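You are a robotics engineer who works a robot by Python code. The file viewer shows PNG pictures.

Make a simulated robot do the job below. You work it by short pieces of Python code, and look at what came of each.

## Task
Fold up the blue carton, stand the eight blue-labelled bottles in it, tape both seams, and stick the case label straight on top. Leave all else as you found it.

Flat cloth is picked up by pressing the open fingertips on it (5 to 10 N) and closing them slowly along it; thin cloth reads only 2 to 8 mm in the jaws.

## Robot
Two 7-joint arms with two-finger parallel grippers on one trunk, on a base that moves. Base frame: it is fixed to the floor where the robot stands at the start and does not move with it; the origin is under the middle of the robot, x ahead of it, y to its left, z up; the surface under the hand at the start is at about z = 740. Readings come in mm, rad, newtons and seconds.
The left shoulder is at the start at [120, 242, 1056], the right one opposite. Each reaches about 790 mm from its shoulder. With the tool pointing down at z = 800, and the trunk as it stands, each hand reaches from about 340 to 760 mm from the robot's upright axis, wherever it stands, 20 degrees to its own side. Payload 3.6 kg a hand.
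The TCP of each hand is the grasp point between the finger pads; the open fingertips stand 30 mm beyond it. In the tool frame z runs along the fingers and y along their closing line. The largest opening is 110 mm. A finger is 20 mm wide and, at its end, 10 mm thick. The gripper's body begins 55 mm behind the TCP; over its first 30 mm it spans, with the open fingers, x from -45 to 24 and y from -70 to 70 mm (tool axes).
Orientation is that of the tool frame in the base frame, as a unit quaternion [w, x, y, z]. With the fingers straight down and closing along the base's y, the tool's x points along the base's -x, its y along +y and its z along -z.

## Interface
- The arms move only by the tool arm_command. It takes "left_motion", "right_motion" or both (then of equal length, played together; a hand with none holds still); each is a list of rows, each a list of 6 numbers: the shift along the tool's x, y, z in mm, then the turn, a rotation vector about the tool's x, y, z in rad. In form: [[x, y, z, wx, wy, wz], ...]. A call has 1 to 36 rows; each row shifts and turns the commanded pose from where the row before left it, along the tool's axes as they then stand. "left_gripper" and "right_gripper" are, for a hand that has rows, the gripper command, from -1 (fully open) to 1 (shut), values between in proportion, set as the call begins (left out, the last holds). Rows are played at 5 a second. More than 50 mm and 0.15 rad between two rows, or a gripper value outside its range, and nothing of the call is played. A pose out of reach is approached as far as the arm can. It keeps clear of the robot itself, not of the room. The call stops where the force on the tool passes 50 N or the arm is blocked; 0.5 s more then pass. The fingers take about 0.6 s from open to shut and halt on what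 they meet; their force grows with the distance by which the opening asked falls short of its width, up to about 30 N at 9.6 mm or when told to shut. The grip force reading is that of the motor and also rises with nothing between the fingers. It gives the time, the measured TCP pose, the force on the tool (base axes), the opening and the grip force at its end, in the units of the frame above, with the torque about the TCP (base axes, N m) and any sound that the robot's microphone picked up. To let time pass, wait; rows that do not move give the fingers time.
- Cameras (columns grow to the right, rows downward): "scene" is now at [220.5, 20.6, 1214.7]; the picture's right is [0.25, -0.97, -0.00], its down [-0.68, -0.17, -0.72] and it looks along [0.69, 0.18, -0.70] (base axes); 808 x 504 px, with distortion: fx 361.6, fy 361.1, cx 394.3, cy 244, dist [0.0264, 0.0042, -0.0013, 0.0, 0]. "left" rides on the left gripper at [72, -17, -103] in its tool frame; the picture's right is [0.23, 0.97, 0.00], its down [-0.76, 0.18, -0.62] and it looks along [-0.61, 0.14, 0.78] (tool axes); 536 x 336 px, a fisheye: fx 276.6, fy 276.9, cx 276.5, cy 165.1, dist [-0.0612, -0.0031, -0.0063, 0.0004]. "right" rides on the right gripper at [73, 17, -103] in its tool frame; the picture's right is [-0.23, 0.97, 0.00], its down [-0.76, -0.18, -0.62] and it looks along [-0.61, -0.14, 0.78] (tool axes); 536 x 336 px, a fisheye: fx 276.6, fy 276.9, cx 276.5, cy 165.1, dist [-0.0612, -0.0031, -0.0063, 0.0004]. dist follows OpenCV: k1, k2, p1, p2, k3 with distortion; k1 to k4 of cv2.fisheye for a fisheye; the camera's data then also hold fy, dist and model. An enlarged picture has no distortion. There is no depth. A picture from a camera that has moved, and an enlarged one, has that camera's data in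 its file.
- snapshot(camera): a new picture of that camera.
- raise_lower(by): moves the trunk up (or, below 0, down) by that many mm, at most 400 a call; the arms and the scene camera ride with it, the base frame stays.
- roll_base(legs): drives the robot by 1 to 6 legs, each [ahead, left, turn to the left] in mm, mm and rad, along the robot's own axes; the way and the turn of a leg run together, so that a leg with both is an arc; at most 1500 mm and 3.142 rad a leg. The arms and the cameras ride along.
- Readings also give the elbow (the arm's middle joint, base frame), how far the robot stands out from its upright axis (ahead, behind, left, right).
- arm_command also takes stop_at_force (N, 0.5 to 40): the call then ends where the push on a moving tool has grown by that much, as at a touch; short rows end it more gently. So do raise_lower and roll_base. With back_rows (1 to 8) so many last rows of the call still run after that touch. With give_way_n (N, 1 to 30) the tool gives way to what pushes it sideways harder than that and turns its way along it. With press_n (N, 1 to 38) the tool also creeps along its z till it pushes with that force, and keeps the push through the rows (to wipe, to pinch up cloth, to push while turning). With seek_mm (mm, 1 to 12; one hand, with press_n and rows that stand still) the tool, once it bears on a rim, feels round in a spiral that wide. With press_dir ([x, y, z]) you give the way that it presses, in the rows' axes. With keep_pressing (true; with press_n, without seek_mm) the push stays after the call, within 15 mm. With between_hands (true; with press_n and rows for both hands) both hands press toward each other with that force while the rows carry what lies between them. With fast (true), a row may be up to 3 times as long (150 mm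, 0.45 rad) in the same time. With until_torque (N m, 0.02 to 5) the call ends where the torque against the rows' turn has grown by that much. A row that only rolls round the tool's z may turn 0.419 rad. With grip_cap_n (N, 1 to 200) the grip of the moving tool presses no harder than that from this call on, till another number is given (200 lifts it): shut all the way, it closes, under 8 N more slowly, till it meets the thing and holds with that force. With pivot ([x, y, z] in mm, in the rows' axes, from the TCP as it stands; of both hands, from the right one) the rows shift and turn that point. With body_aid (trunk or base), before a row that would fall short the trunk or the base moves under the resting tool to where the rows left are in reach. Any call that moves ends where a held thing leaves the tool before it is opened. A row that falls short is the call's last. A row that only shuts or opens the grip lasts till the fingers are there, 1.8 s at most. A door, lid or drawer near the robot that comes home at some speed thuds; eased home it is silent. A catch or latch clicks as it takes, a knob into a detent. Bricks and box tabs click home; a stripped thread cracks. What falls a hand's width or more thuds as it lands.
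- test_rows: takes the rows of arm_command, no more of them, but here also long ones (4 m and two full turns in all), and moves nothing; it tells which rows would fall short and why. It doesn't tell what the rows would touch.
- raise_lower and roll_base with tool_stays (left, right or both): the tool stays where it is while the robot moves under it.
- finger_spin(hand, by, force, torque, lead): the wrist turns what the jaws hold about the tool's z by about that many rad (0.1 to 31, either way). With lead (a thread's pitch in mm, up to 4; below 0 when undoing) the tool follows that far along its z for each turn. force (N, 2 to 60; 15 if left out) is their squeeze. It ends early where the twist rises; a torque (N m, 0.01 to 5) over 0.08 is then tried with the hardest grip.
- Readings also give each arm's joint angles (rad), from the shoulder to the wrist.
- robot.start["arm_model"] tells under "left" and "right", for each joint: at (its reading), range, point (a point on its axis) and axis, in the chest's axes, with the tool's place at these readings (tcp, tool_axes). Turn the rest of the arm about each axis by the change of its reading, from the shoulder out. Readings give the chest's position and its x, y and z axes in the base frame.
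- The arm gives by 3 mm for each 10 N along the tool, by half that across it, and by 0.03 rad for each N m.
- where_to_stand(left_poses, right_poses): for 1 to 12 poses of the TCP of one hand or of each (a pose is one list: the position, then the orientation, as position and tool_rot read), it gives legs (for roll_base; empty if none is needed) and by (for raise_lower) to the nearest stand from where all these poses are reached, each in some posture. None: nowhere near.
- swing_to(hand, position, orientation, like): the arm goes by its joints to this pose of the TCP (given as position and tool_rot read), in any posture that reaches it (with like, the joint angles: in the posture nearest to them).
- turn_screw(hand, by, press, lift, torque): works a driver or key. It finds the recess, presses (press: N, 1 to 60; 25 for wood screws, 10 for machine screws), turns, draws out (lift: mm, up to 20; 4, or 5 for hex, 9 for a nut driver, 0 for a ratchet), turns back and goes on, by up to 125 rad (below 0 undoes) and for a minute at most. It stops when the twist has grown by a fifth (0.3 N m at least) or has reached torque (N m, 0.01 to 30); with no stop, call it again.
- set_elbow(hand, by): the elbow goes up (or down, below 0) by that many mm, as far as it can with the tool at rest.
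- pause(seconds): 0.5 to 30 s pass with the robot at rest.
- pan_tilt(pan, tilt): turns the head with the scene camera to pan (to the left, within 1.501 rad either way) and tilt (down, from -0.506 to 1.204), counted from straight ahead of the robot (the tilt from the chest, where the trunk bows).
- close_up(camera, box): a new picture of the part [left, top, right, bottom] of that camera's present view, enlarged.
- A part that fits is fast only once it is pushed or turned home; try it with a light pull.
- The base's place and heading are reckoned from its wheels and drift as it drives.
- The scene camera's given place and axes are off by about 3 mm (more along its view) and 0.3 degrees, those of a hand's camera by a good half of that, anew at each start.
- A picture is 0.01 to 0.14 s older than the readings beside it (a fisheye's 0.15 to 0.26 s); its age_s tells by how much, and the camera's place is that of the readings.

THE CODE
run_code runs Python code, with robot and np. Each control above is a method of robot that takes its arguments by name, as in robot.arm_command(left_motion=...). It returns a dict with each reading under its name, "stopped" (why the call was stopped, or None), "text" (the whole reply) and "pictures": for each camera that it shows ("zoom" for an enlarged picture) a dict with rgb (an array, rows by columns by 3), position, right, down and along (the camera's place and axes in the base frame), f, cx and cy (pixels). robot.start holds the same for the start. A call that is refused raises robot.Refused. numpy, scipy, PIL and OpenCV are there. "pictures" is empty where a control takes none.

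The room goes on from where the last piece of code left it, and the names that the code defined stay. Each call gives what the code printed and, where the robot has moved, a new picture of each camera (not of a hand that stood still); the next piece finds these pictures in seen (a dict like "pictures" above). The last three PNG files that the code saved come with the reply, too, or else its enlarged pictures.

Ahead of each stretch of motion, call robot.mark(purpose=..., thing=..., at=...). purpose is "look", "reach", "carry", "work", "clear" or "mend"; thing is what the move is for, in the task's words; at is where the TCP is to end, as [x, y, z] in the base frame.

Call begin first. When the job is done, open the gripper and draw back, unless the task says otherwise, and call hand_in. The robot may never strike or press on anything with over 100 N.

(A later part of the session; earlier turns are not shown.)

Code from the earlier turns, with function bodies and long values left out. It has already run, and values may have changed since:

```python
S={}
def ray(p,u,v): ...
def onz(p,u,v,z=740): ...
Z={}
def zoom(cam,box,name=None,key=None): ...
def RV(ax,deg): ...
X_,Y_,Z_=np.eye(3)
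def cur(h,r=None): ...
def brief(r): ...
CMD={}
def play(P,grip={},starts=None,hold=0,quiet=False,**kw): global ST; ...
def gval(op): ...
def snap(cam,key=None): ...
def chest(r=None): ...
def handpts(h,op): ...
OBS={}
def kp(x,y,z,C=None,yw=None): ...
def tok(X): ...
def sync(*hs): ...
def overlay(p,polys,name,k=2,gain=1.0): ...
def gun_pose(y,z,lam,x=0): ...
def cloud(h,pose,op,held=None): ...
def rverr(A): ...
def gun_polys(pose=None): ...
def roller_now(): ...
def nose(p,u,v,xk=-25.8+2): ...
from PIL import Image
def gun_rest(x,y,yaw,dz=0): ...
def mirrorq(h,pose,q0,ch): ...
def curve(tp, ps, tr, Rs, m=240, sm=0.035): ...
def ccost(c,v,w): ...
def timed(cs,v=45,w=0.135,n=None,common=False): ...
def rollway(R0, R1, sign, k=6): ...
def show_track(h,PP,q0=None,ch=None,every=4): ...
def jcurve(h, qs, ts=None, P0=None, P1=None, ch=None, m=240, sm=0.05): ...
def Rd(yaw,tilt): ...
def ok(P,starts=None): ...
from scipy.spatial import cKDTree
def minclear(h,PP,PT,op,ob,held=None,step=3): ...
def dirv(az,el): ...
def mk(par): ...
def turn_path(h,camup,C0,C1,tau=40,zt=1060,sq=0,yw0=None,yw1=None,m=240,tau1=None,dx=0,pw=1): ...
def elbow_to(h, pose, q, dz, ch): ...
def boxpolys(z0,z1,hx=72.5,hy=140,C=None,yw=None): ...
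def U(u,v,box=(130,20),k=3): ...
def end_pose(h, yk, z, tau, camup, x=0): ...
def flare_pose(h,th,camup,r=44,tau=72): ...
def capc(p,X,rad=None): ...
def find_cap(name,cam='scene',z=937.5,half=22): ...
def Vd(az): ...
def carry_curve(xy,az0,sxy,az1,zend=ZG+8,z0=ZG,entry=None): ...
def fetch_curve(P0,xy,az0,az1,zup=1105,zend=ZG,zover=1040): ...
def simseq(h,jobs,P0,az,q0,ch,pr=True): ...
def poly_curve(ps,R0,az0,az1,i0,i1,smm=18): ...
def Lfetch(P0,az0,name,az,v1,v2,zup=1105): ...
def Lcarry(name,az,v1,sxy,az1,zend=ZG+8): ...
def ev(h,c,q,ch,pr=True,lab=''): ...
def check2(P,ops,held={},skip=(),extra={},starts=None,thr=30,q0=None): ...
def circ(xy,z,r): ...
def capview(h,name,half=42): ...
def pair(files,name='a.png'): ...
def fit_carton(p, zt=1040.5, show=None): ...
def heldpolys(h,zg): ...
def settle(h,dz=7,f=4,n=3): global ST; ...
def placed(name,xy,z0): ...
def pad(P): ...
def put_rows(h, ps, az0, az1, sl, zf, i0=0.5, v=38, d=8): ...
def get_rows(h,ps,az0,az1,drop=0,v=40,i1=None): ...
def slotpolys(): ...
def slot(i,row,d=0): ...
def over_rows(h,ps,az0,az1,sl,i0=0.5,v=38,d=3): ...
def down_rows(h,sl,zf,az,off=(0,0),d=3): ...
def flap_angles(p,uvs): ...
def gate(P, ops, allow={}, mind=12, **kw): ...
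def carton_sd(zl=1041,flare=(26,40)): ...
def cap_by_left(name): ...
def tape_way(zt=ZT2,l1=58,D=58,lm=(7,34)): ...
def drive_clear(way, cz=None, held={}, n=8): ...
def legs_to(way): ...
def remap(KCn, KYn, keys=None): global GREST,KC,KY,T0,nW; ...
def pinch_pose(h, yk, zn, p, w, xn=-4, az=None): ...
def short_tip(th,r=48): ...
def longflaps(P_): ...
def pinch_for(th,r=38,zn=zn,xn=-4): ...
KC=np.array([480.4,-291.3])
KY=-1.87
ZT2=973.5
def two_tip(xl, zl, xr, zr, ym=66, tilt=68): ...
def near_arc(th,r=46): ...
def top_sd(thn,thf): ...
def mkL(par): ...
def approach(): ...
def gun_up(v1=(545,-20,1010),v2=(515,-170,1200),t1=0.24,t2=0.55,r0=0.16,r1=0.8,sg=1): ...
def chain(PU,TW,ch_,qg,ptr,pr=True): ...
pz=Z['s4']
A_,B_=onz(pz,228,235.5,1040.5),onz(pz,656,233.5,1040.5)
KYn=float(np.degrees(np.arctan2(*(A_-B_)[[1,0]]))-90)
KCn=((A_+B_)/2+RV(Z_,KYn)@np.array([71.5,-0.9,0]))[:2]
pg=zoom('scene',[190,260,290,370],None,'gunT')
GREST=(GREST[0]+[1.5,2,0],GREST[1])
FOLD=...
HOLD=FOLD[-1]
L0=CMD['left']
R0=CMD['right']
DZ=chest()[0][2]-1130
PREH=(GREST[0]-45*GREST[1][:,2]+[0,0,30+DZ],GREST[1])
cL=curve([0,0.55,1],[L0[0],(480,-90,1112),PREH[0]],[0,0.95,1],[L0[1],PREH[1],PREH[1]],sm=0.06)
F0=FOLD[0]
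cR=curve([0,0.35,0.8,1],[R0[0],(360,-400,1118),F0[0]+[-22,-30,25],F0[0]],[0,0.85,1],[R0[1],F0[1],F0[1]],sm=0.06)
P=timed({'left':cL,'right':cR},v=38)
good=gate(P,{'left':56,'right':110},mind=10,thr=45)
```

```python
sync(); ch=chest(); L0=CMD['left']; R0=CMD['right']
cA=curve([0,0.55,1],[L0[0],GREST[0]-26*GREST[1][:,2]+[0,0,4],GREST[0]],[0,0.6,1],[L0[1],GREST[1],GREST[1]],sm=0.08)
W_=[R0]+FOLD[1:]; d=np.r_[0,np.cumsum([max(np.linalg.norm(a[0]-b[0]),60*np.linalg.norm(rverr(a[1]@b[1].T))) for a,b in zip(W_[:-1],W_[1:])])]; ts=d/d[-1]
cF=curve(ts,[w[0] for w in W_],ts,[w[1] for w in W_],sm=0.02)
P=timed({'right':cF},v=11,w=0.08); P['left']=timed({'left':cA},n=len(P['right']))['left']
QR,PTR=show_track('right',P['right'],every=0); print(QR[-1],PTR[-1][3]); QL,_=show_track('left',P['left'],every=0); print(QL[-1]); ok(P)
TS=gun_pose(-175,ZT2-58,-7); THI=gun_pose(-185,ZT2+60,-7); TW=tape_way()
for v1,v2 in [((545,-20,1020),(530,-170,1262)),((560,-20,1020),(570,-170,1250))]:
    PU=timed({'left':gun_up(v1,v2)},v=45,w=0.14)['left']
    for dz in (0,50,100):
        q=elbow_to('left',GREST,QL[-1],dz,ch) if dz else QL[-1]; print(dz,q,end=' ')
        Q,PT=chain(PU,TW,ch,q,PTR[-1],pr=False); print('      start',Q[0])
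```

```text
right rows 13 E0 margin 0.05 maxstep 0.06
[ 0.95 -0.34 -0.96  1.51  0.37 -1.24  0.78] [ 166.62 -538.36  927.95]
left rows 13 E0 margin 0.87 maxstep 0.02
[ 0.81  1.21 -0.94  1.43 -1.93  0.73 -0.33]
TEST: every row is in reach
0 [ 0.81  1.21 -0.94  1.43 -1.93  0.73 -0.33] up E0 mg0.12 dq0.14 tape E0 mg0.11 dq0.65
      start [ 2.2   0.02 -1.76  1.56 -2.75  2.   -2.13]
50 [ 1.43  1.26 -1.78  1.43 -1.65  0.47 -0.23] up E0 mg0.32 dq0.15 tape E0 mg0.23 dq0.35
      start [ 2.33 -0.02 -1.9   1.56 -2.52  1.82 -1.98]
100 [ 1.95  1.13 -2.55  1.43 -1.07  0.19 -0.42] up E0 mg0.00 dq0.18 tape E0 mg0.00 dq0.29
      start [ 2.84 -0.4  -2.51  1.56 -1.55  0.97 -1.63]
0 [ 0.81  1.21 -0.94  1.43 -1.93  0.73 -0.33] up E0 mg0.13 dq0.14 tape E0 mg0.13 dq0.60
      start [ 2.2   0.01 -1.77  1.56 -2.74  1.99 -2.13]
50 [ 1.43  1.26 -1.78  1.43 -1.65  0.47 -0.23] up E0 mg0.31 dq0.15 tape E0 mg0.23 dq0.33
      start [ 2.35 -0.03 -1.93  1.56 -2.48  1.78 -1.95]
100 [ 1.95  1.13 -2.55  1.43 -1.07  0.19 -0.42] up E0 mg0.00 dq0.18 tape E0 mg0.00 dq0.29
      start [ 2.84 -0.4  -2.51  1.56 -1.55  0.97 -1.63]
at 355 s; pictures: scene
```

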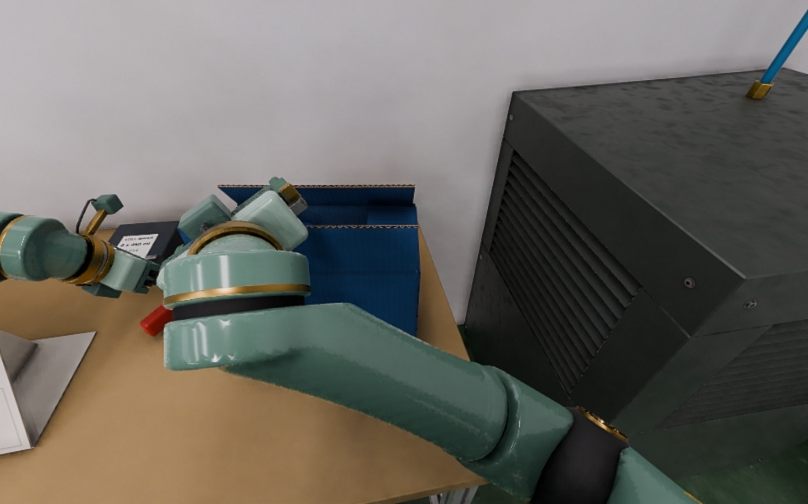

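```python
robot.mark(purpose='work',thing='blue carton (fold the long flaps flat and hold them; the left hand reaches the tape gun)',at=HOLD[0].tolist())
r=play(P,hold=1); print(CMD['left'][0],CMD['right'][0])
Image.fromarray(np.hstack([S['lgunrest2']['rgb'],snap('left')['rgb']])).save('b.png')
pz=zoom('scene',[200,160,440,310],'a.png','f4')
```

```text
left [558.5, -16.9, 776.6] z [0.518, -0.274, -0.81] x [0.72, -0.38, 0.59] F [-0.2, 0.2, -0.4] T [0.02, -0.01, -0.02] op 56.0 gf 0.1 elb [201.9, 113.6, 1029.7]
right [451.3, -233.8, 1024.5] z [0.804, 0.49, -0.337] x [-0.24, -0.25, -0.94] F [-4.5, 0.2, 2.7] T [-0.14, -0.05, 0.21] op 109.9 gf 0.1 elb [196.9, -563.4, 956.7]
stopped: stopped in row 14 (right hand): the force on the tool passed its limit at 52 N (the readings are from after the stop); the commanded pose is now the measured one ["left joints allow a turn about the tool's z of: [2.618, -4.014]", "right joints allow a turn about the tool's z of: [0.524, -5.411]", 'stops so far: 1, the hardest at 52 N', 'stopped in row 14 (right hand): the force on the tool passed its limit at 52 N (the readings are from after the stop); the commanded pose is now the measured one']
[561.16 -18.13 775.1 ] [ 467.53 -240.12  992.58]
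at 359 s; hardest force stop 52 N; pictures: scene, right, left, b.png, a.png
```

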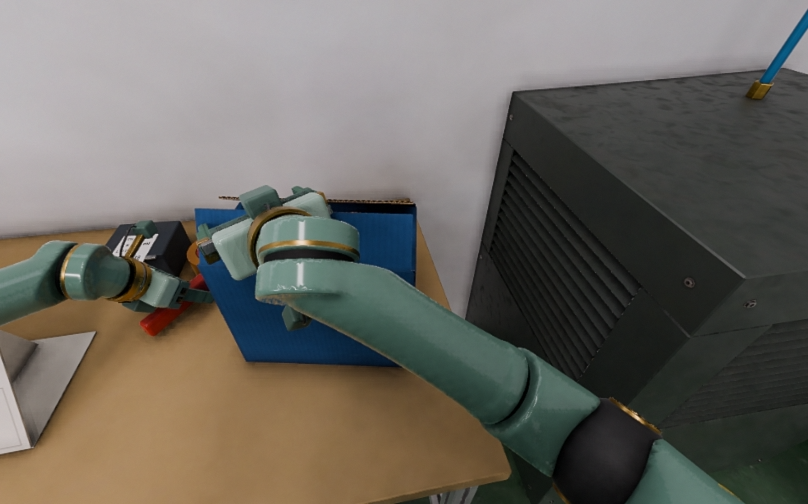

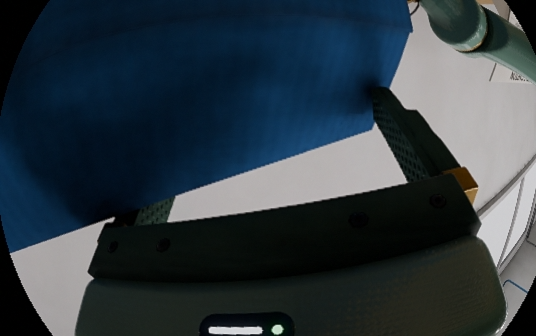

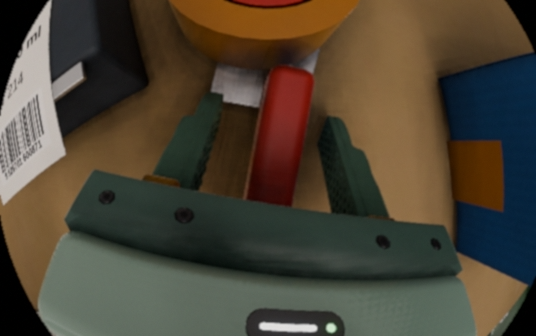

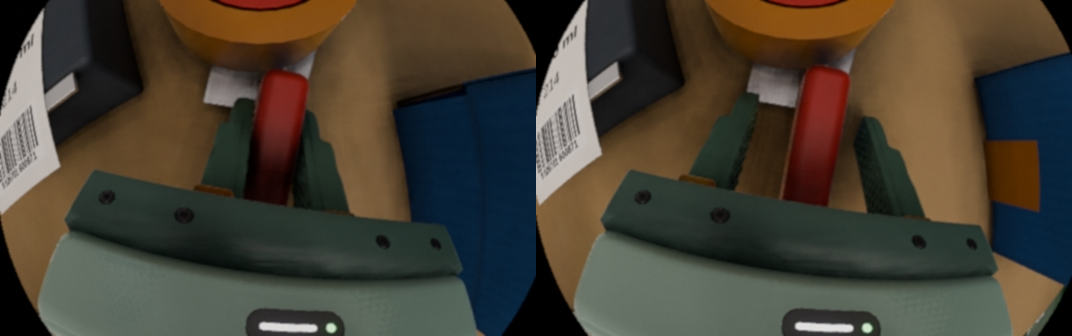

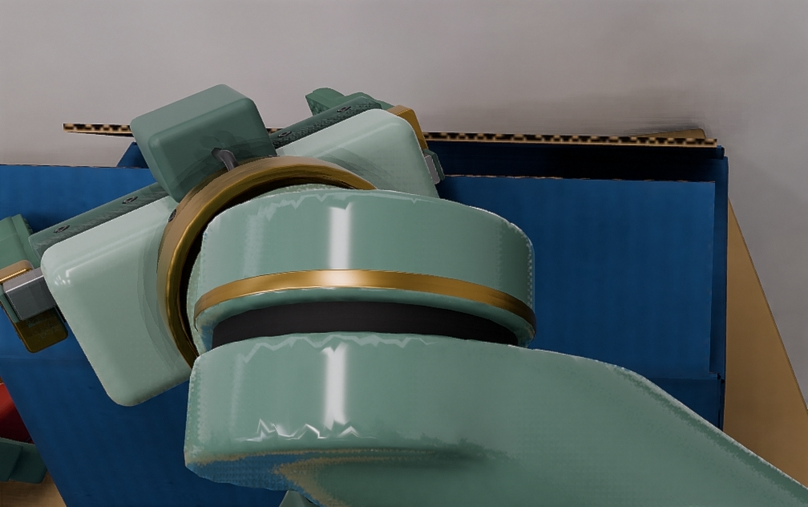

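```python
p=snap('scene','s5'); pb=zoom('scene',[220,180,440,380],None,'kb2'); overlay(pb,boxpolys(740,970.5,72.8,139.5),'a.png',k=2,gain=1.3)
pz=Z['f4']
def flap_from_ray(p,u,v,s):
    o,d=ray(p,u,v); ts=np.linspace(100,900,3200); X=np.array([tok(o+t*d) for t in ts]); e=np.hypot(X[:,0]-s*71.3,X[:,2]-970)-70.5
    i=np.nonzero(np.diff(np.sign(e)))[0]; return [(X[k].round(1).tolist(),round(float(np.degrees(np.arctan2(71.3-s*X[k,0],X[k,2]-970))),1)) for k in i]
print('far',flap_from_ray(pz,717,143,1),flap_from_ray(pz,63,127,1)); print('near',flap_from_ray(pz,714,182,-1))
R_=cur('right'); 
for s in (1,-1): print('tip',s,tok(R_[0]+R_[1]@np.array([9,s*60,30.])))
pr=zoom('right',[0,60,330,300],None,'rz'); Image.fromarray(np.clip(pr['rgb']*2.5,0,255).astype(np.uint8)).resize((1072,1072)).save('b.png')
```

```text
far [([14.7, -129.9, 1012.2], 53.3), ([130.4, -137.9, 931.9], -122.8)] [([19.1, 129.5, 1017.7], 47.6), ([134.8, 195.5, 939.8], -115.4)]
near [([-38.6, -125.7, 1032.5], 27.6), ([-21.2, -126.9, 1019.6], 45.3)]
tip 1 [ -42.18  120.78 1001.17]
tip -1 [  26.08   22.54 1010.7 ]
at 359 s; pictures: a.png, b.png
```

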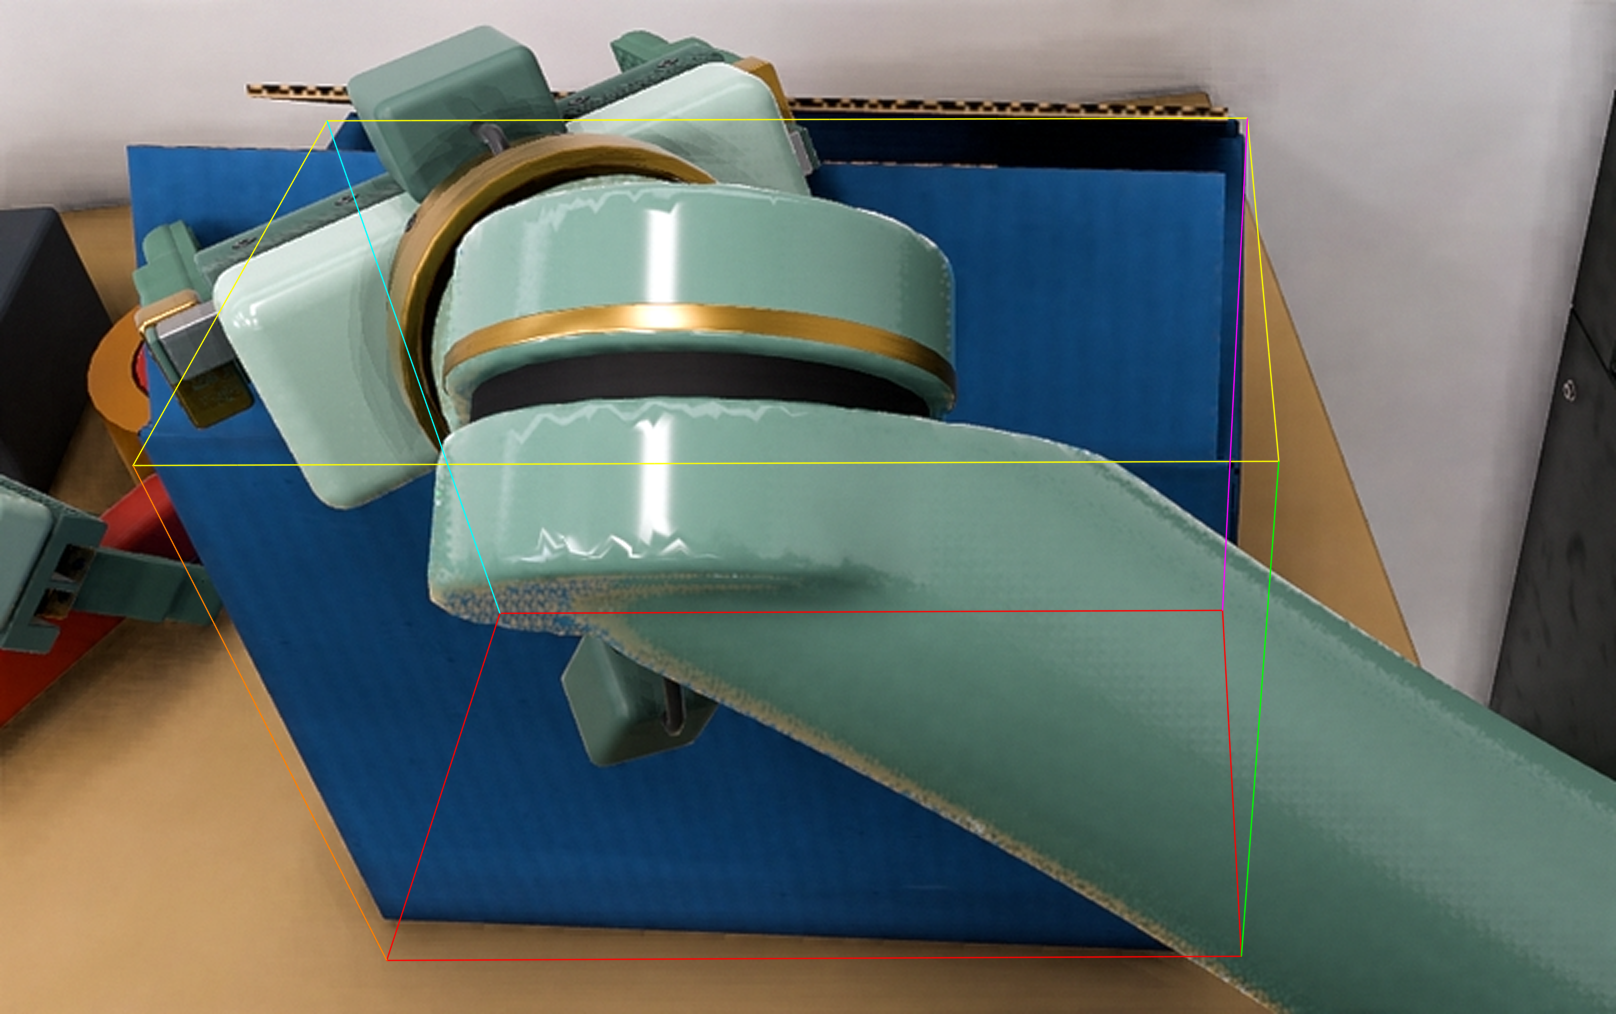

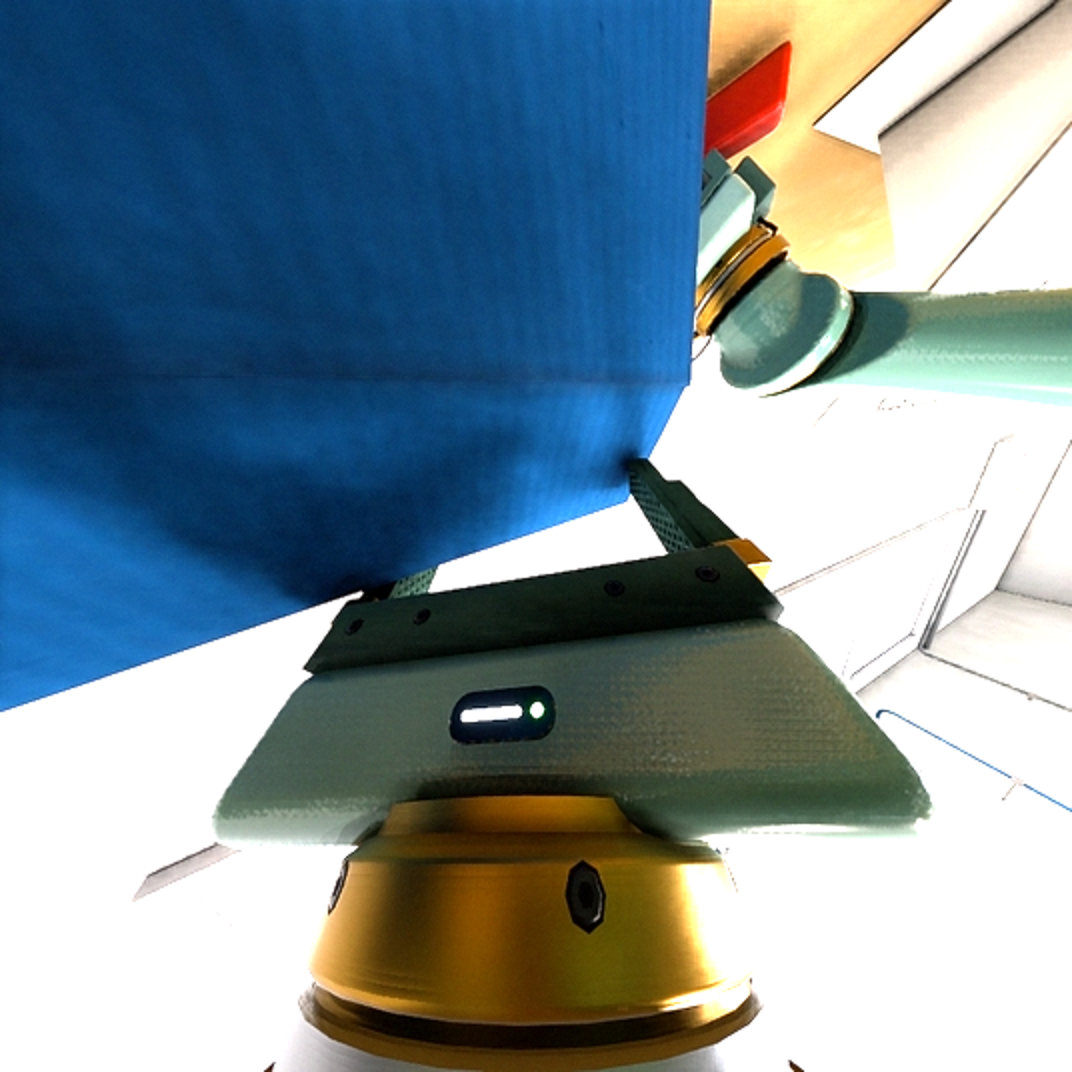

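```python
pb=Z['kb2']; h2=lambda u,v:((u+0.5)/2-0.5,(v+0.5)/2-0.5)
A_,B_=onz(pb,*h2(385,918),740),onz(pb,*h2(1170,949),740); print('bottom',tok(A_),tok(B_))
C_=[onz(pb,*h2(*uv),968) for uv in [(140,433),(1241,466),(1243,123),(347,114)]]; print([tok(c).round(1) for c in C_])
KYn=float(np.degrees(np.arctan2(*(A_-B_)[[1,0]]))-90); print(KYn,np.degrees(np.arctan2(*(C_[0]-C_[1])[[1,0]]))-90,np.degrees(np.arctan2(*(C_[3]-C_[2])[[1,0]]))-90,np.mean(C_,0),A_+RV(Z_,KYn)@np.array([72.8,-136.5,0]))
print('sides',np.linalg.norm(C_[0]-C_[1]),np.linalg.norm(C_[2]-C_[3]),np.linalg.norm(C_[1]-C_[2]),np.linalg.norm(C_[0]-C_[3]))
KCo,KYo=KC.copy(),KY
KY=KYn; KC=((np.mean(C_,0)+A_+RV(Z_,KYn)@np.array([72.8,-136.5,0]))/2)[:2]; Rk=RV(Z_,KY); print(KC,KY)
print('far',flap_from_ray(Z['f4'],717,143,1)[:1],flap_from_ray(Z['f4'],63,127,1)[:1]); print('near',flap_from_ray(Z['f4'],714,182,-1),flap_from_ray(pb,*h2(128,146),-1))
for s in (1,-1): print('tip',s,tok(R_[0]+R_[1]@np.array([9,s*60,30.])))
print('near by hand cam',flap_from_ray(snap('right'),373,128,-1),flap_from_ray(snap('right'),12,251,-1))
overlay(pb,boxpolys(740,969,72.8,139),'a.png',k=2,gain=1.3)
```

```text
bottom [-57.63 144.49 740.  ] [ -70.24 -116.36  740.  ]
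[array([-59.2, 144. , 968. ]), array([ -72.1, -130.5,  968. ]), array([  73.6, -138.5,  968. ]), array([ 79.7, 136.2, 968. ])]
-4.558635206144331 -4.475970649730456 -3.0704257088637377 [ 484.64 -290.56  968.  ] [ 487.67 -288.84  740.  ]
sides 274.8656417030121 274.73538620173997 145.8681129655196 139.13117261907095
[ 486.15 -289.7 ] -4.558635206144331
far [([14.5, -133.1, 1011.9], 53.6)] [([14.4, 131.6, 1011.9], 53.6)]
near [([-40.7, -131.4, 1033.5], 25.7), ([-19.6, -131.9, 1017.9], 47.2)] [([-42.7, 129.5, 1034.4], 24.0), ([-18.1, 147.6, 1016.2], 49.0)]
tip 1 [ -54.78  114.54 1001.17]
tip -1 [  18.14   19.72 1010.7 ]
near by hand cam [([-33.0, 130.6, 1029.0], 33.0)] [([-34.4, -91.2, 1030.0], 31.6)]
at 359 s; pictures: a.png
```

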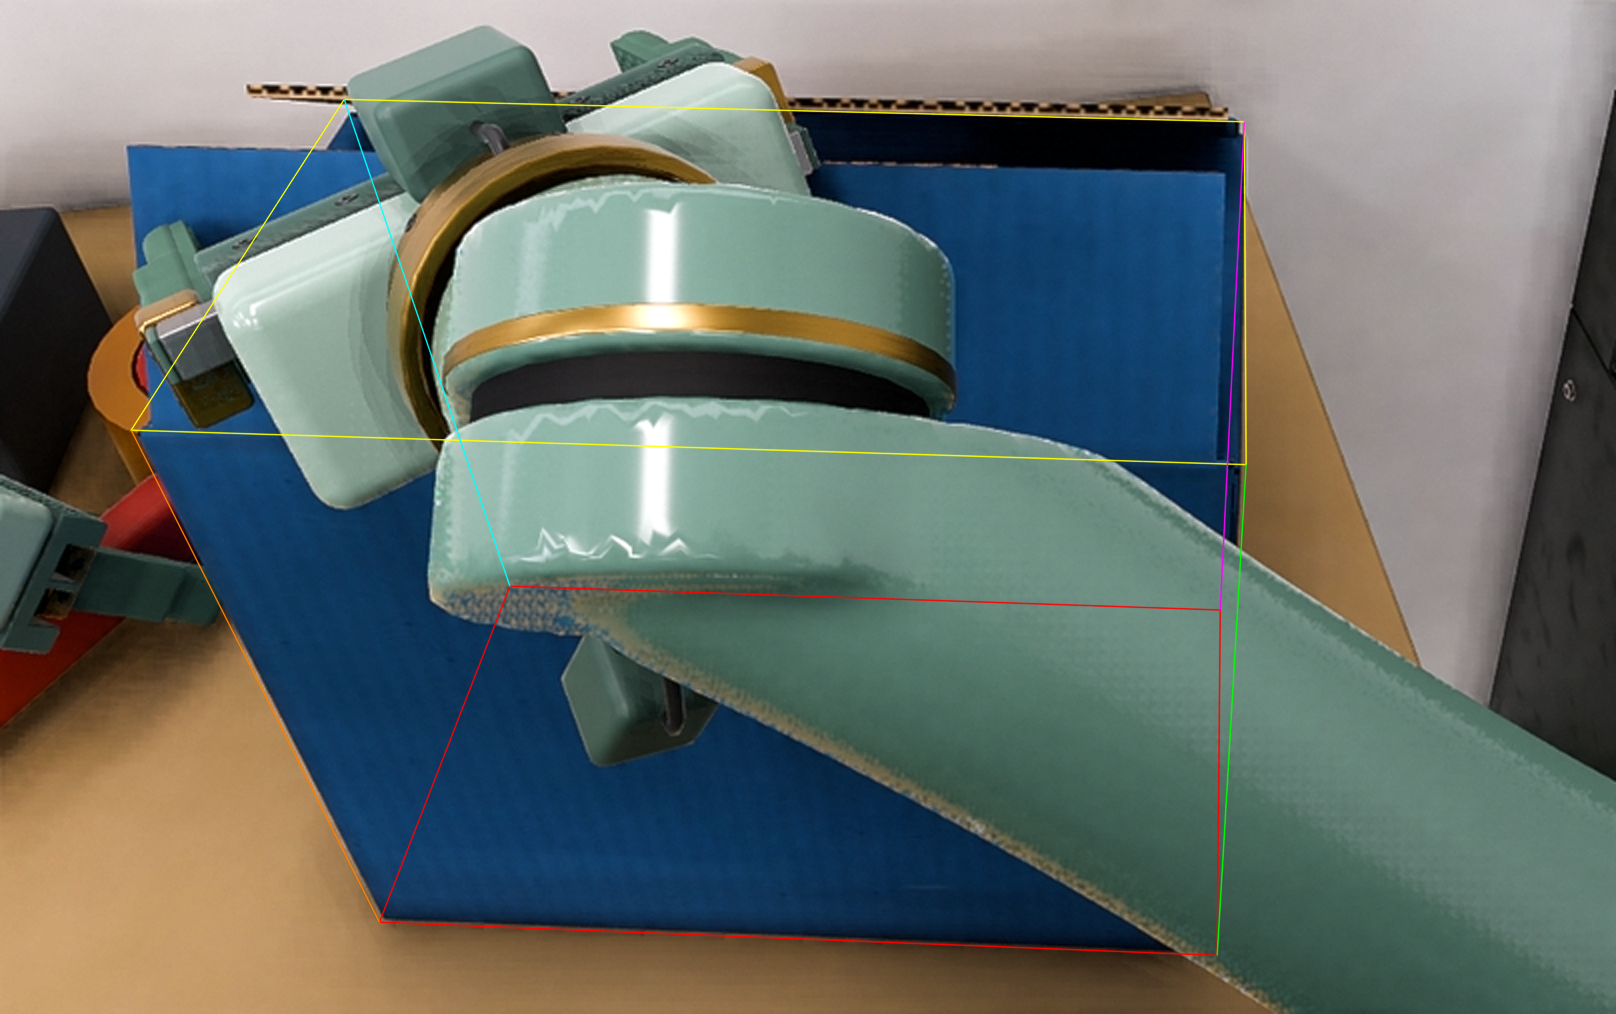

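```python
OBS['carton']=top_sd(30,53); sync(); R0=CMD['right']
def edge_gap(P_,thn):
    t=np.radians(thn); E=np.array([kp(-71.3+70.5*np.sin(t),y,970+70.5*np.cos(t)) for y in np.arange(-60,90,3)])
    W_=cloud('right',P_,110); return round(float(cKDTree(W_).query(E)[0].min()),1)
STG=[(37,-47.5,1003.5,23,1012),(44,-41,1002,27,1009),(52,-36,998,28,1003),(60,-32,992.5,28,996),(70,-28.5,986,28,988),(80,-26.5,979,28,980),(90,-26,972,28,972)]
F2=[two_tip(*s[1:],ym=66) for s in STG]
print([edge_gap(P_,s[0]) for P_,s in zip(F2,STG)],edge_gap(R0,30),np.degrees(rverr(F2[0][1]@R0[1].T)))
P=timed({'right':curve([0,0.36,0.68,1],[R0[0]]+[f[0] for f in F2[:3]],[0,0.36,0.68,1],[R0[1]]+[f[1] for f in F2[:3]],sm=0.05)},n=6)
if ok(P):
    robot.mark(purpose='mend',thing='blue carton (fold the near long flap on)',at=F2[2][0].tolist())
    r=play(P,stop_at_force=9)
    R_=cur('right')
    for s in (1,-1): print('tip',s,tok(R_[0]+R_[1]@np.array([9,s*60,30.])))
    pb=zoom('scene',[220,180,440,380],None,'kb2'); overlay(pb,boxpolys(740,969,72.8,139),'a.png',k=2,gain=1.3)
```

```text
[7.6, 8.5, 7.2, 6.3, 7.2, 8.5, 12.2] 2.5 [-0.76  2.13 -1.64]
TEST: every row is in reach
left [558.8, -16.8, 776.4] z [0.518, -0.274, -0.81] x [0.72, -0.38, 0.59] F [-0.8, 0.3, -1.0] T [0.01, 0.01, 0.0] op 56.0 gf 0.1 elb [203.2, 114.5, 1031.4]
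right [456.8, -232.8, 1027.9] z [0.808, 0.459, -0.368] x [-0.29, -0.24, -0.93] F [-3.9, 2.2, 3.0] T [-0.05, -0.04, 0.23] op 110.0 gf 0.3 elb [203.6, -561.5, 972.1]
stopped: stopped in row 5 (right hand): the force on the tool changed by as much as was asked; the commanded pose now lies on the row's line, as far along as the tool got ["right joints allow a turn about the tool's z of: [2.094, -5.411]", 'stops so far: 1, the hardest at 52 N', "stopped in row 5 (right hand): the force on the tool changed by as much as was asked; the commanded pose now lies on the row's line, as far along as the tool got"]
tip 1 [ -47.9   116.46 1004.91]
tip -1 [  21.67   18.95 1012.09]
at 360 s; pictures: scene, right, a.png
```

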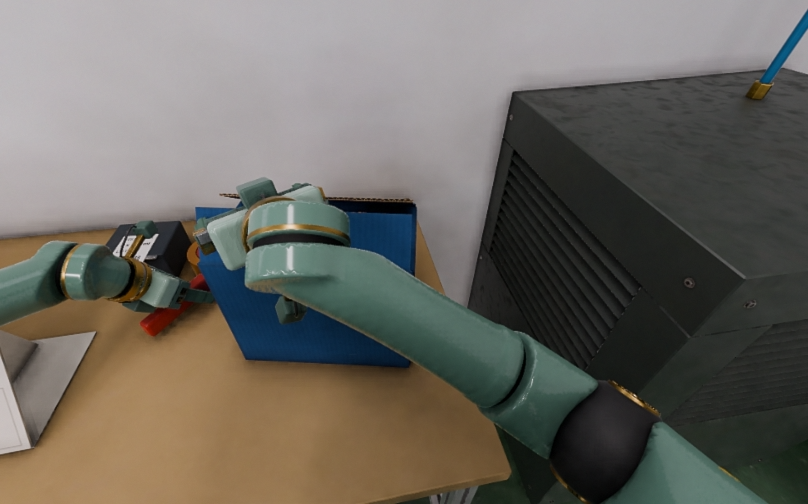

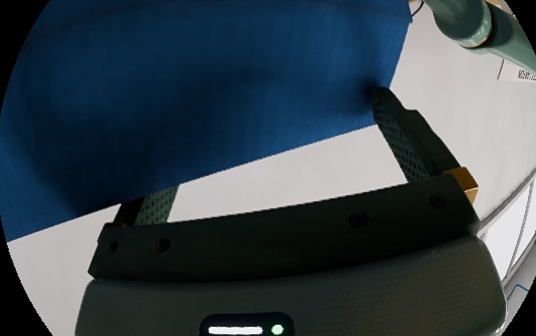

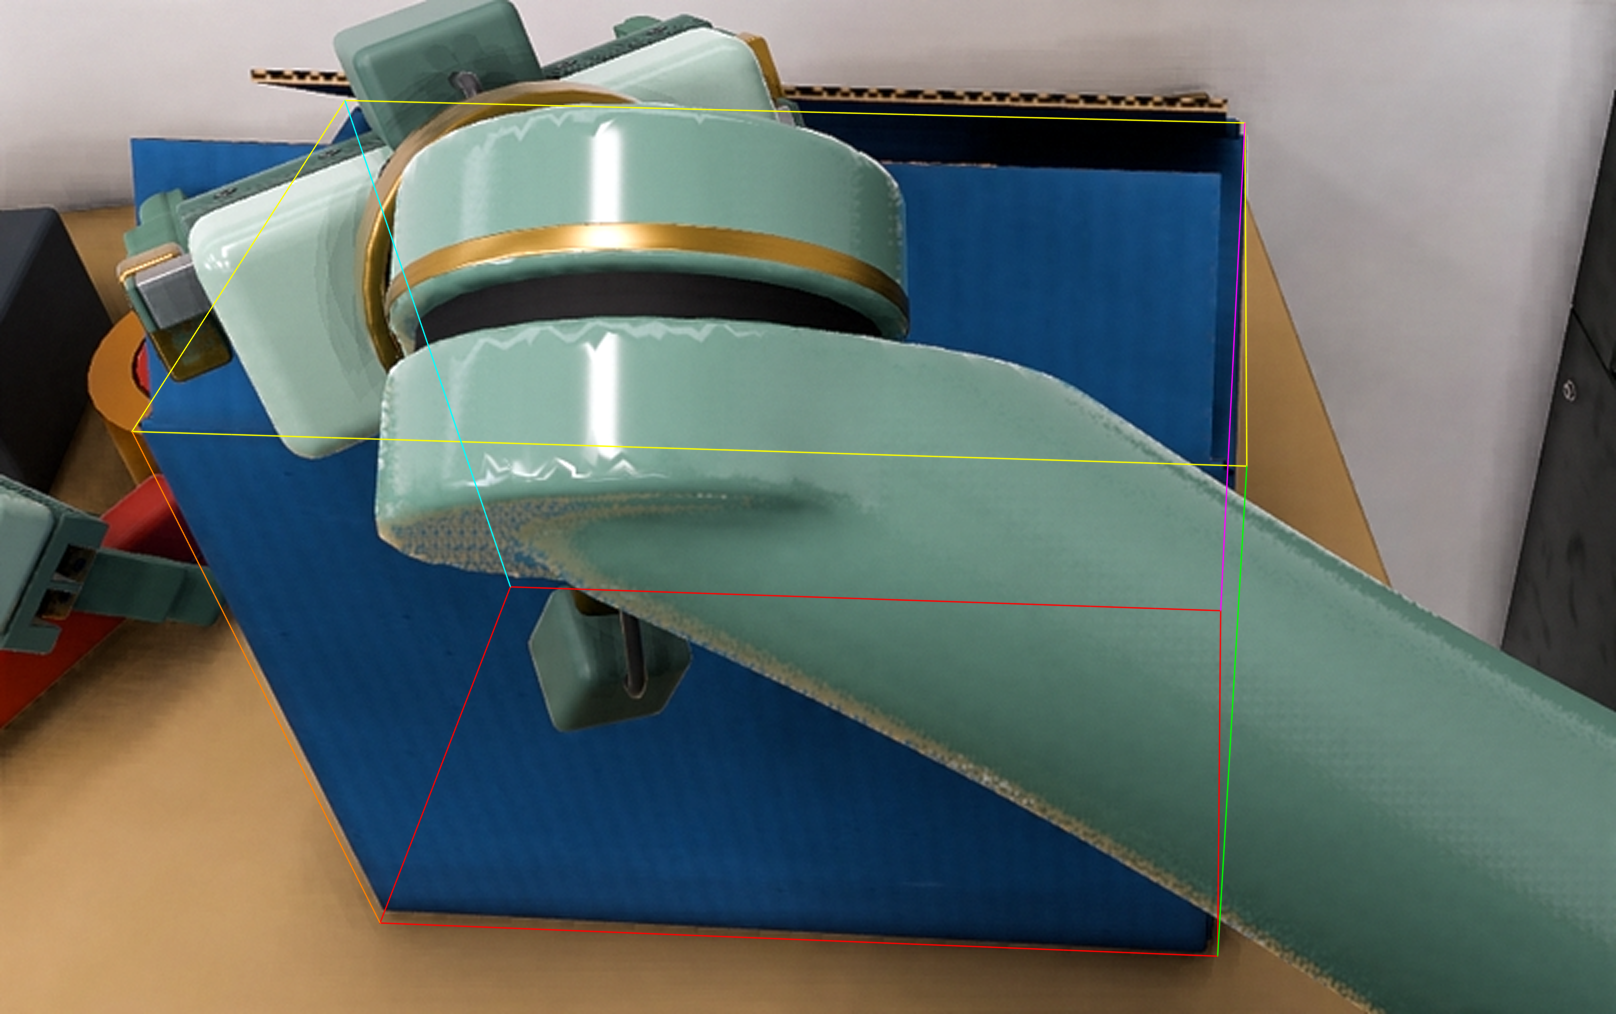

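```python
pb=Z['kb2']
A_,B_=onz(pb,*h2(385,910),740),onz(pb,*h2(1204,949),740); print(tok(A_),tok(B_),np.linalg.norm(A_-B_))
KYn=float(np.degrees(np.arctan2(*(A_-B_)[[1,0]]))-90); KCn=((A_+B_)/2+RV(Z_,KYn)@np.array([72.4,0,0]))[:2]; print(KCn,KYn)
KC,KY=KCn,KYn; Rk=RV(Z_,KY); pr=snap('right')
print('near',flap_from_ray(pr,376,124,-1),flap_from_ray(pr,8,240,-1),'far',flap_from_ray(pb,*h2(1226,104),1)[:1])
TIPC=np.array([[x,y,30.] for x in (-8,8) for y in (55,64)])
def flap_gap(P_,s,th,pts):
    # least height of the points over the outer face of the near (s=-1) or far (s=1) flap
    t=np.radians(th); W_=np.array([tok(P_[0]+P_[1]@v) for v in pts])
    return ((W_[:,0]-s*71.3)*s*np.cos(t)+(W_[:,2]-970)*np.sin(t)-1.5).min()
def both_pose(thn,thf,tilt,rn=44,rf=46,gn=0,gf=0,ym=62):
    tn,tf=np.radians(thn),np.radians(thf); a=np.array([-71.3+rn*np.sin(tn),970+rn*np.cos(tn)]); c=np.array([71.3-rf*np.sin(tf),970+rf*np.cos(tf)])
    for _ in range(8):
        P_=two_tip(*a,*c,ym=ym,tilt=tilt)
        a=a-(flap_gap(P_,-1,thn,TIPC)-gn)*np.array([-np.cos(tn),np.sin(tn)]); c=c-(flap_gap(P_,1,thf,TIPC*[1,-1,1])-gf)*np.array([np.cos(tf),np.sin(tf)])
    return two_tip(*a,*c,ym=ym,tilt=tilt)
sync(); R0=CMD['right']; print('now: near gap at 30',flap_gap(R0,-1,30,TIPC),'far gap at 52',flap_gap(R0,1,52,TIPC*[1,-1,1]))
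SEQ=[(26,52,52,40,60),(24,54,40,40,56),(24,66,38,40,52),(24,78,38,40,48),(24,90,38,40,46),(35,90,38,42,46),(47,90,42,44,46),(60,90,50,45,45),(75,90,60,45,44),(90,90,68,45,43)]
F3=[both_pose(*s) for s in SEQ]
for s,P_ in zip(SEQ,F3): print(s,edge_gap(P_,s[0]),P_[0].round(),[tok(P_[0]+P_[1]@np.array([9,k*60,30.])).round().tolist() for k in (1,-1)],{k:round(float(top_sd(s[0],s[1])(P_[0]+v@P_[1].T).min())) for k,v in handpts('right',110).items()})
def through(W_,sm=0.025,kr=80):
    d=np.r_[0,np.cumsum([max(np.linalg.norm(a[0]-b[0]),kr*np.linalg.norm(rverr(a[1]@b[1].T)),1e-3) for a,b in zip(W_[:-1],W_[1:])])]; ts=d/d[-1]
    return curve(ts,[w[0] for w in W_],ts,[w[1] for w in W_],sm=sm)
P=timed({'right':through([R0]+F3)},v=10,w=0.09); show_track('right',P['right'],every=4); ok(P)
```

```text
[-68.19 138.81 740.  ] [ -70.6  -134.63  740.  ] 273.44697576000544
[ 489.26 -288.49] -5.06499851786603
near [([-33.9, 129.5, 1029.6], 32.1)] [([-34.0, -92.1, 1029.8], 31.9)] far [([15.6, -133.4, 1013.5], 52.0)]
now: near gap at 30 -2.989884102521625 far gap at 52 -1.9789611292719442
(26, 52, 52, 40, 60) 16.6 [ 464. -237. 1034.] [[-59.0, 105.0, 1008.0], [26.0, 19.0, 1009.0]] {'fing': -1, 'body': 14, 'cam': 55, 'wrist': 59}
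(24, 54, 40, 40, 56) 18.9 [ 469. -235. 1036.] [[-63.0, 101.0, 1010.0], [28.0, 23.0, 1005.0]] {'fing': -1, 'body': 26, 'cam': 51, 'wrist': 65}
(24, 66, 38, 40, 52) 17.2 [ 470. -236. 1030.] [[-64.0, 101.0, 1011.0], [24.0, 23.0, 993.0]] {'fing': -1, 'body': 19, 'cam': 47, 'wrist': 56}
(24, 78, 38, 40, 48) 13.9 [ 472. -238. 1024.] [[-65.0, 99.0, 1011.0], [25.0, 25.0, 981.0]] {'fing': -1, 'body': 13, 'cam': 37, 'wrist': 45}
(24, 90, 38, 40, 46) 11.2 [ 474. -240. 1019.] [[-65.0, 96.0, 1011.0], [25.0, 28.0, 972.0]] {'fing': -1, 'body': 10, 'cam': 27, 'wrist': 35}
(35, 90, 38, 42, 46) 9.8 [ 477. -240. 1019.] [[-55.0, 103.0, 1010.0], [25.0, 21.0, 972.0]] {'fing': -1, 'body': 8, 'cam': 47, 'wrist': 45}
(47, 90, 42, 44, 46) 5.0 [ 479. -239. 1015.] [[-42.0, 109.0, 1003.0], [25.0, 15.0, 972.0]] {'fing': -1, 'body': 3, 'cam': 61, 'wrist': 60}
(60, 90, 50, 45, 45) 1.8 [ 478. -239. 1009.] [[-34.0, 113.0, 995.0], [26.0, 11.0, 972.0]] {'fing': -1, 'body': 11, 'cam': 52, 'wrist': 72}
(75, 90, 60, 45, 44) 1.5 [ 475. -237. 1000.] [[-28.0, 115.0, 983.0], [27.0, 9.0, 971.0]] {'fing': -1, 'body': 16, 'cam': 41, 'wrist': 59}
(90, 90, 68, 45, 43) 11.0 [ 473. -236.  990.] [[-26.0, 115.0, 971.0], [28.0, 9.0, 971.0]] {'fing': -1, 'body': 16, 'cam': 35, 'wrist': 47}
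right rows 21 E0 margin 0.05 maxstep 0.14
   0 [ 1.18 -0.29 -1.1   1.54  0.56 -1.38  1.  ] [ 206. -560.  976.]
   4 [ 1.38 -0.32 -1.02  1.34  1.08 -1.54  0.85] [ 230. -557. 1032.]
   8 [ 1.51 -0.35 -0.99  1.06  1.5  -1.55  0.72] [ 238. -551. 1070.]
   12 [ 1.43 -0.34 -0.98  1.15  1.29 -1.51  0.95] [ 233. -553. 1045.]
   16 [ 1.27 -0.32 -1.08  1.37  0.78 -1.45  1.21] [ 217. -554. 1002.]
   20 [ 1.17 -0.3  -1.21  1.44  0.36 -1.35  1.27] [ 202. -556.  972.]
TEST: every row is in reach
at 360 s; pictures: scene
```

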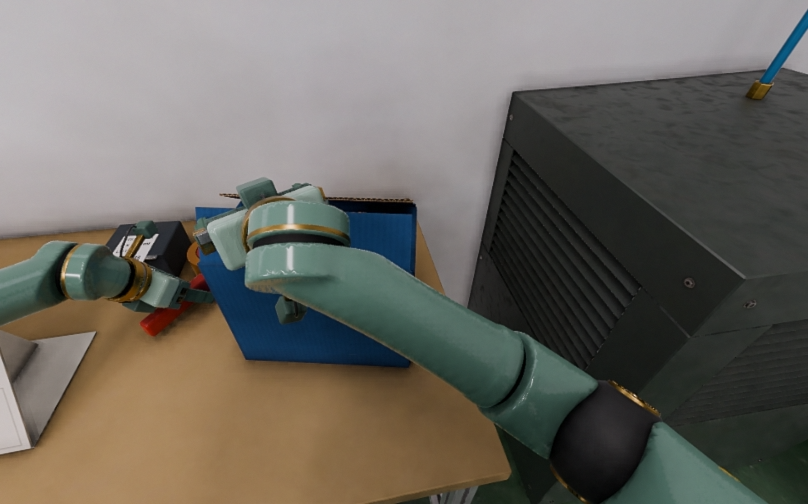

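```python
SEQ=[(27,52,50,42,60),(25,55,34,42,57),(25,66,28,42,54),(25,78,26,42,52),(25,89,26,42,50),(36,90,26,44,50),(48,90,26,46,50),(60,90,30,47,49),(72,90,42,47,47),(82,90,56,46,45),(90,90,68,45,43)]
F3=[both_pose(*s) for s in SEQ]
print([(edge_gap(P_,s[0]),round(float(min(top_sd(s[0],s[1])(P_[0]+v@P_[1].T).min() for k,v in handpts('right',110).items() if k!='fing')))) for s,P_ in zip(SEQ,F3)])
Pall=timed({'right':through([R0]+F3)},v=10,w=0.1); show_track('right',Pall['right'],every=0)
P=timed({'right':through([R0]+F3[:5])},v=9,w=0.1)
if ok(Pall) and ok(P):
    robot.mark(purpose='mend',thing='blue carton (press the far long flap flat first)',at=F3[4][0].tolist())
    r=play(P,stop_at_force=16)
    R_=cur('right')
    for s in (1,-1): print('tip',s,tok(R_[0]+R_[1]@np.array([9,s*60,30.])))
    pb=zoom('scene',[220,180,440,380],None,'kb2'); overlay(pb,boxpolys(740,969,72.8,139),'a.png',k=2,gain=1.3)
```

```text
[(19.7, 18), (19.9, 33), (18.7, 32), (15.8, 27), (12.3, 24), (18.1, 22), (22.9, 22), (14.3, 26), (8.8, 34), (8.0, 27), (11.0, 16)]
right rows 23 E28 margin 0.00 maxstep 0.41
TEST: every row is in reach
TEST: every row is in reach
left [558.4, -17.0, 776.7] z [0.518, -0.274, -0.81] x [0.72, -0.38, 0.59] F [0.8, 0.1, 0.0] T [0.03, 0.0, -0.04] op 56.0 gf 0.0 elb [203.2, 114.5, 1031.4]
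right [466.6, -234.8, 1046.5] z [0.467, 0.414, -0.781] x [-0.61, -0.49, -0.62] F [-3.8, -1.2, 5.6] T [-0.26, -0.17, -0.27] op 109.5 gf 0.0 elb [242.2, -544.2, 1094.5]
stopped: stopped in row 9 (right hand): the force on the tool changed by as much as was asked; the commanded pose now lies on the row's line, as far along as the tool got ["right joints allow a turn about the tool's z of: [2.094, -3.84]", 'stops so far: 1, the hardest at 52 N', "stopped in row 9 (right hand): the force on the tool changed by as much as was asked; the commanded pose now lies on the row's line, as far along as the tool got"]
tip 1 [ -61.86  102.69 1018.85]
tip -1 [  22.82   17.72 1016.04]
at 362 s; pictures: scene, right, a.png
```

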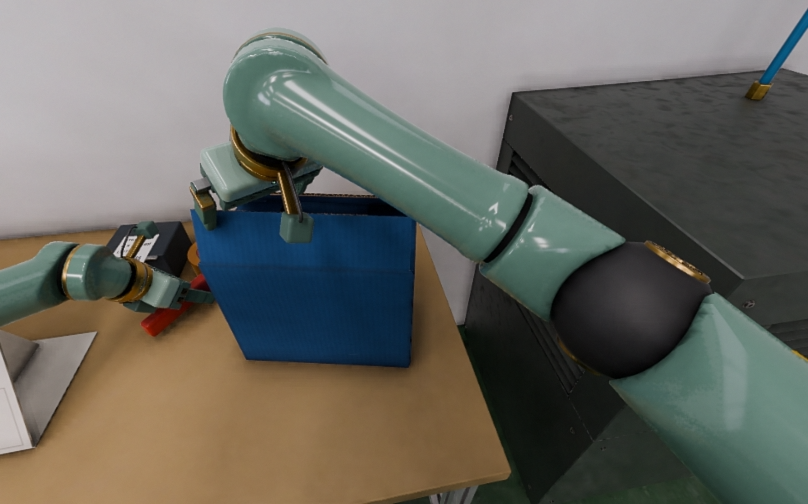

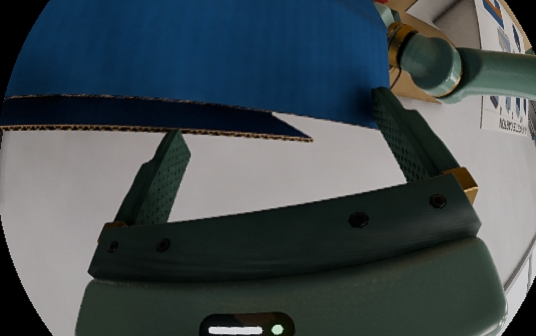

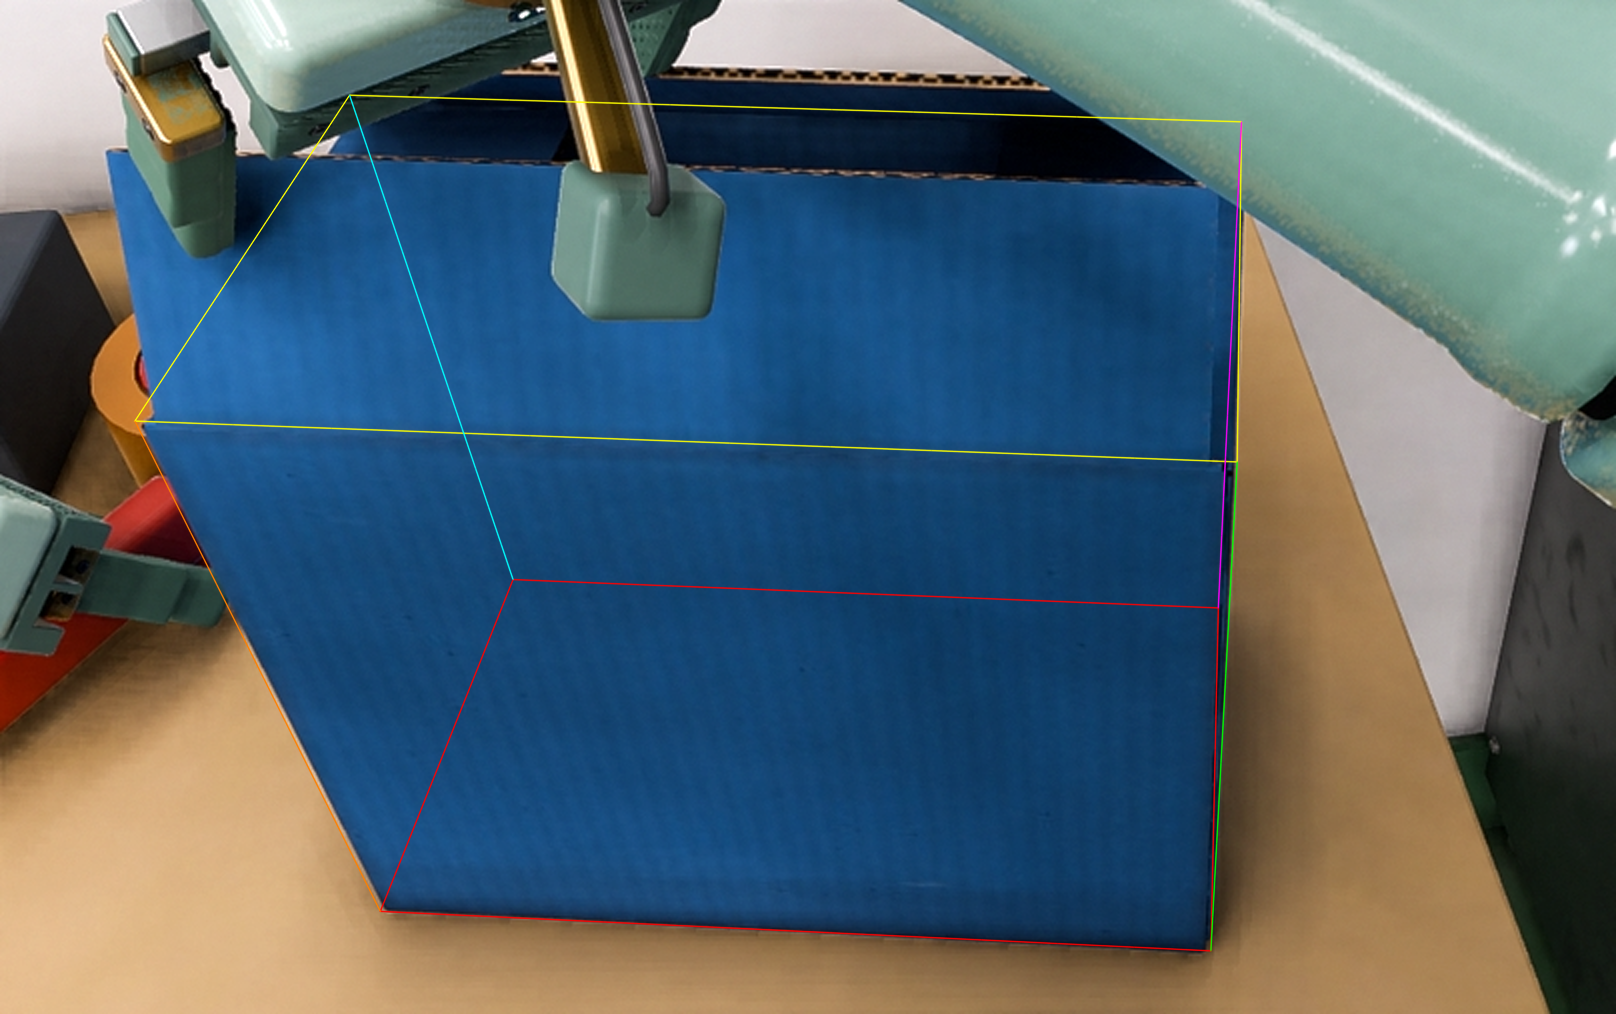

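```python
for i,P_ in enumerate(P['right']): print(i+1,[tok(P_[0]+P_[1]@np.array([9,k*60,30.])).round().tolist() for k in (1,-1)])
def bright(p,name,g=0.5,size=None):
    im=Image.fromarray((255*(p['rgb']/255.)**g).astype(np.uint8)); im=im.resize(size or (im.width*2,im.height*2),Image.LANCZOS); im.save(name)
p1=zoom('scene',[215,180,345,250],None,'gap1'); bright(p1,'a.png')
p2=zoom('scene',[320,180,440,290],None,'gap2'); bright(p2,'b.png')
pr=snap('right'); print('near',flap_from_ray(pr,379,128,-1),flap_from_ray(pr,8,98,-1),'far',flap_from_ray(pr,312,140,1),flap_from_ray(pr,8,129,1))
```

```text
1 [[-53.0, 114.0, 1005.0], [20.0, 18.0, 1012.0]]
2 [[-54.0, 112.0, 1006.0], [21.0, 18.0, 1011.0]]
3 [[-55.0, 109.0, 1007.0], [23.0, 19.0, 1010.0]]
4 [[-57.0, 107.0, 1009.0], [25.0, 19.0, 1009.0]]
5 [[-58.0, 105.0, 1010.0], [26.0, 19.0, 1008.0]]
6 [[-60.0, 104.0, 1011.0], [26.0, 20.0, 1007.0]]
7 [[-62.0, 103.0, 1012.0], [26.0, 21.0, 1006.0]]
8 [[-63.0, 102.0, 1012.0], [25.0, 22.0, 1002.0]]
9 [[-64.0, 102.0, 1013.0], [23.0, 22.0, 995.0]]
10 [[-65.0, 101.0, 1013.0], [21.0, 23.0, 985.0]]
11 [[-65.0, 99.0, 1014.0], [21.0, 25.0, 977.0]]
12 [[-65.0, 98.0, 1014.0], [21.0, 26.0, 973.0]]
near [([-40.9, 124.3, 1033.6], 25.6), ([-30.1, 143.0, 1027.2], 35.7)] [] far [([20.4, 124.6, 1019.0], 46.1), ([141.5, 246.9, 965.3], -93.8)] [([20.4, -96.5, 1018.9], 46.2), ([141.5, -158.9, 965.0], -94.1)]
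at 362 s; pictures: a.png, b.png
```

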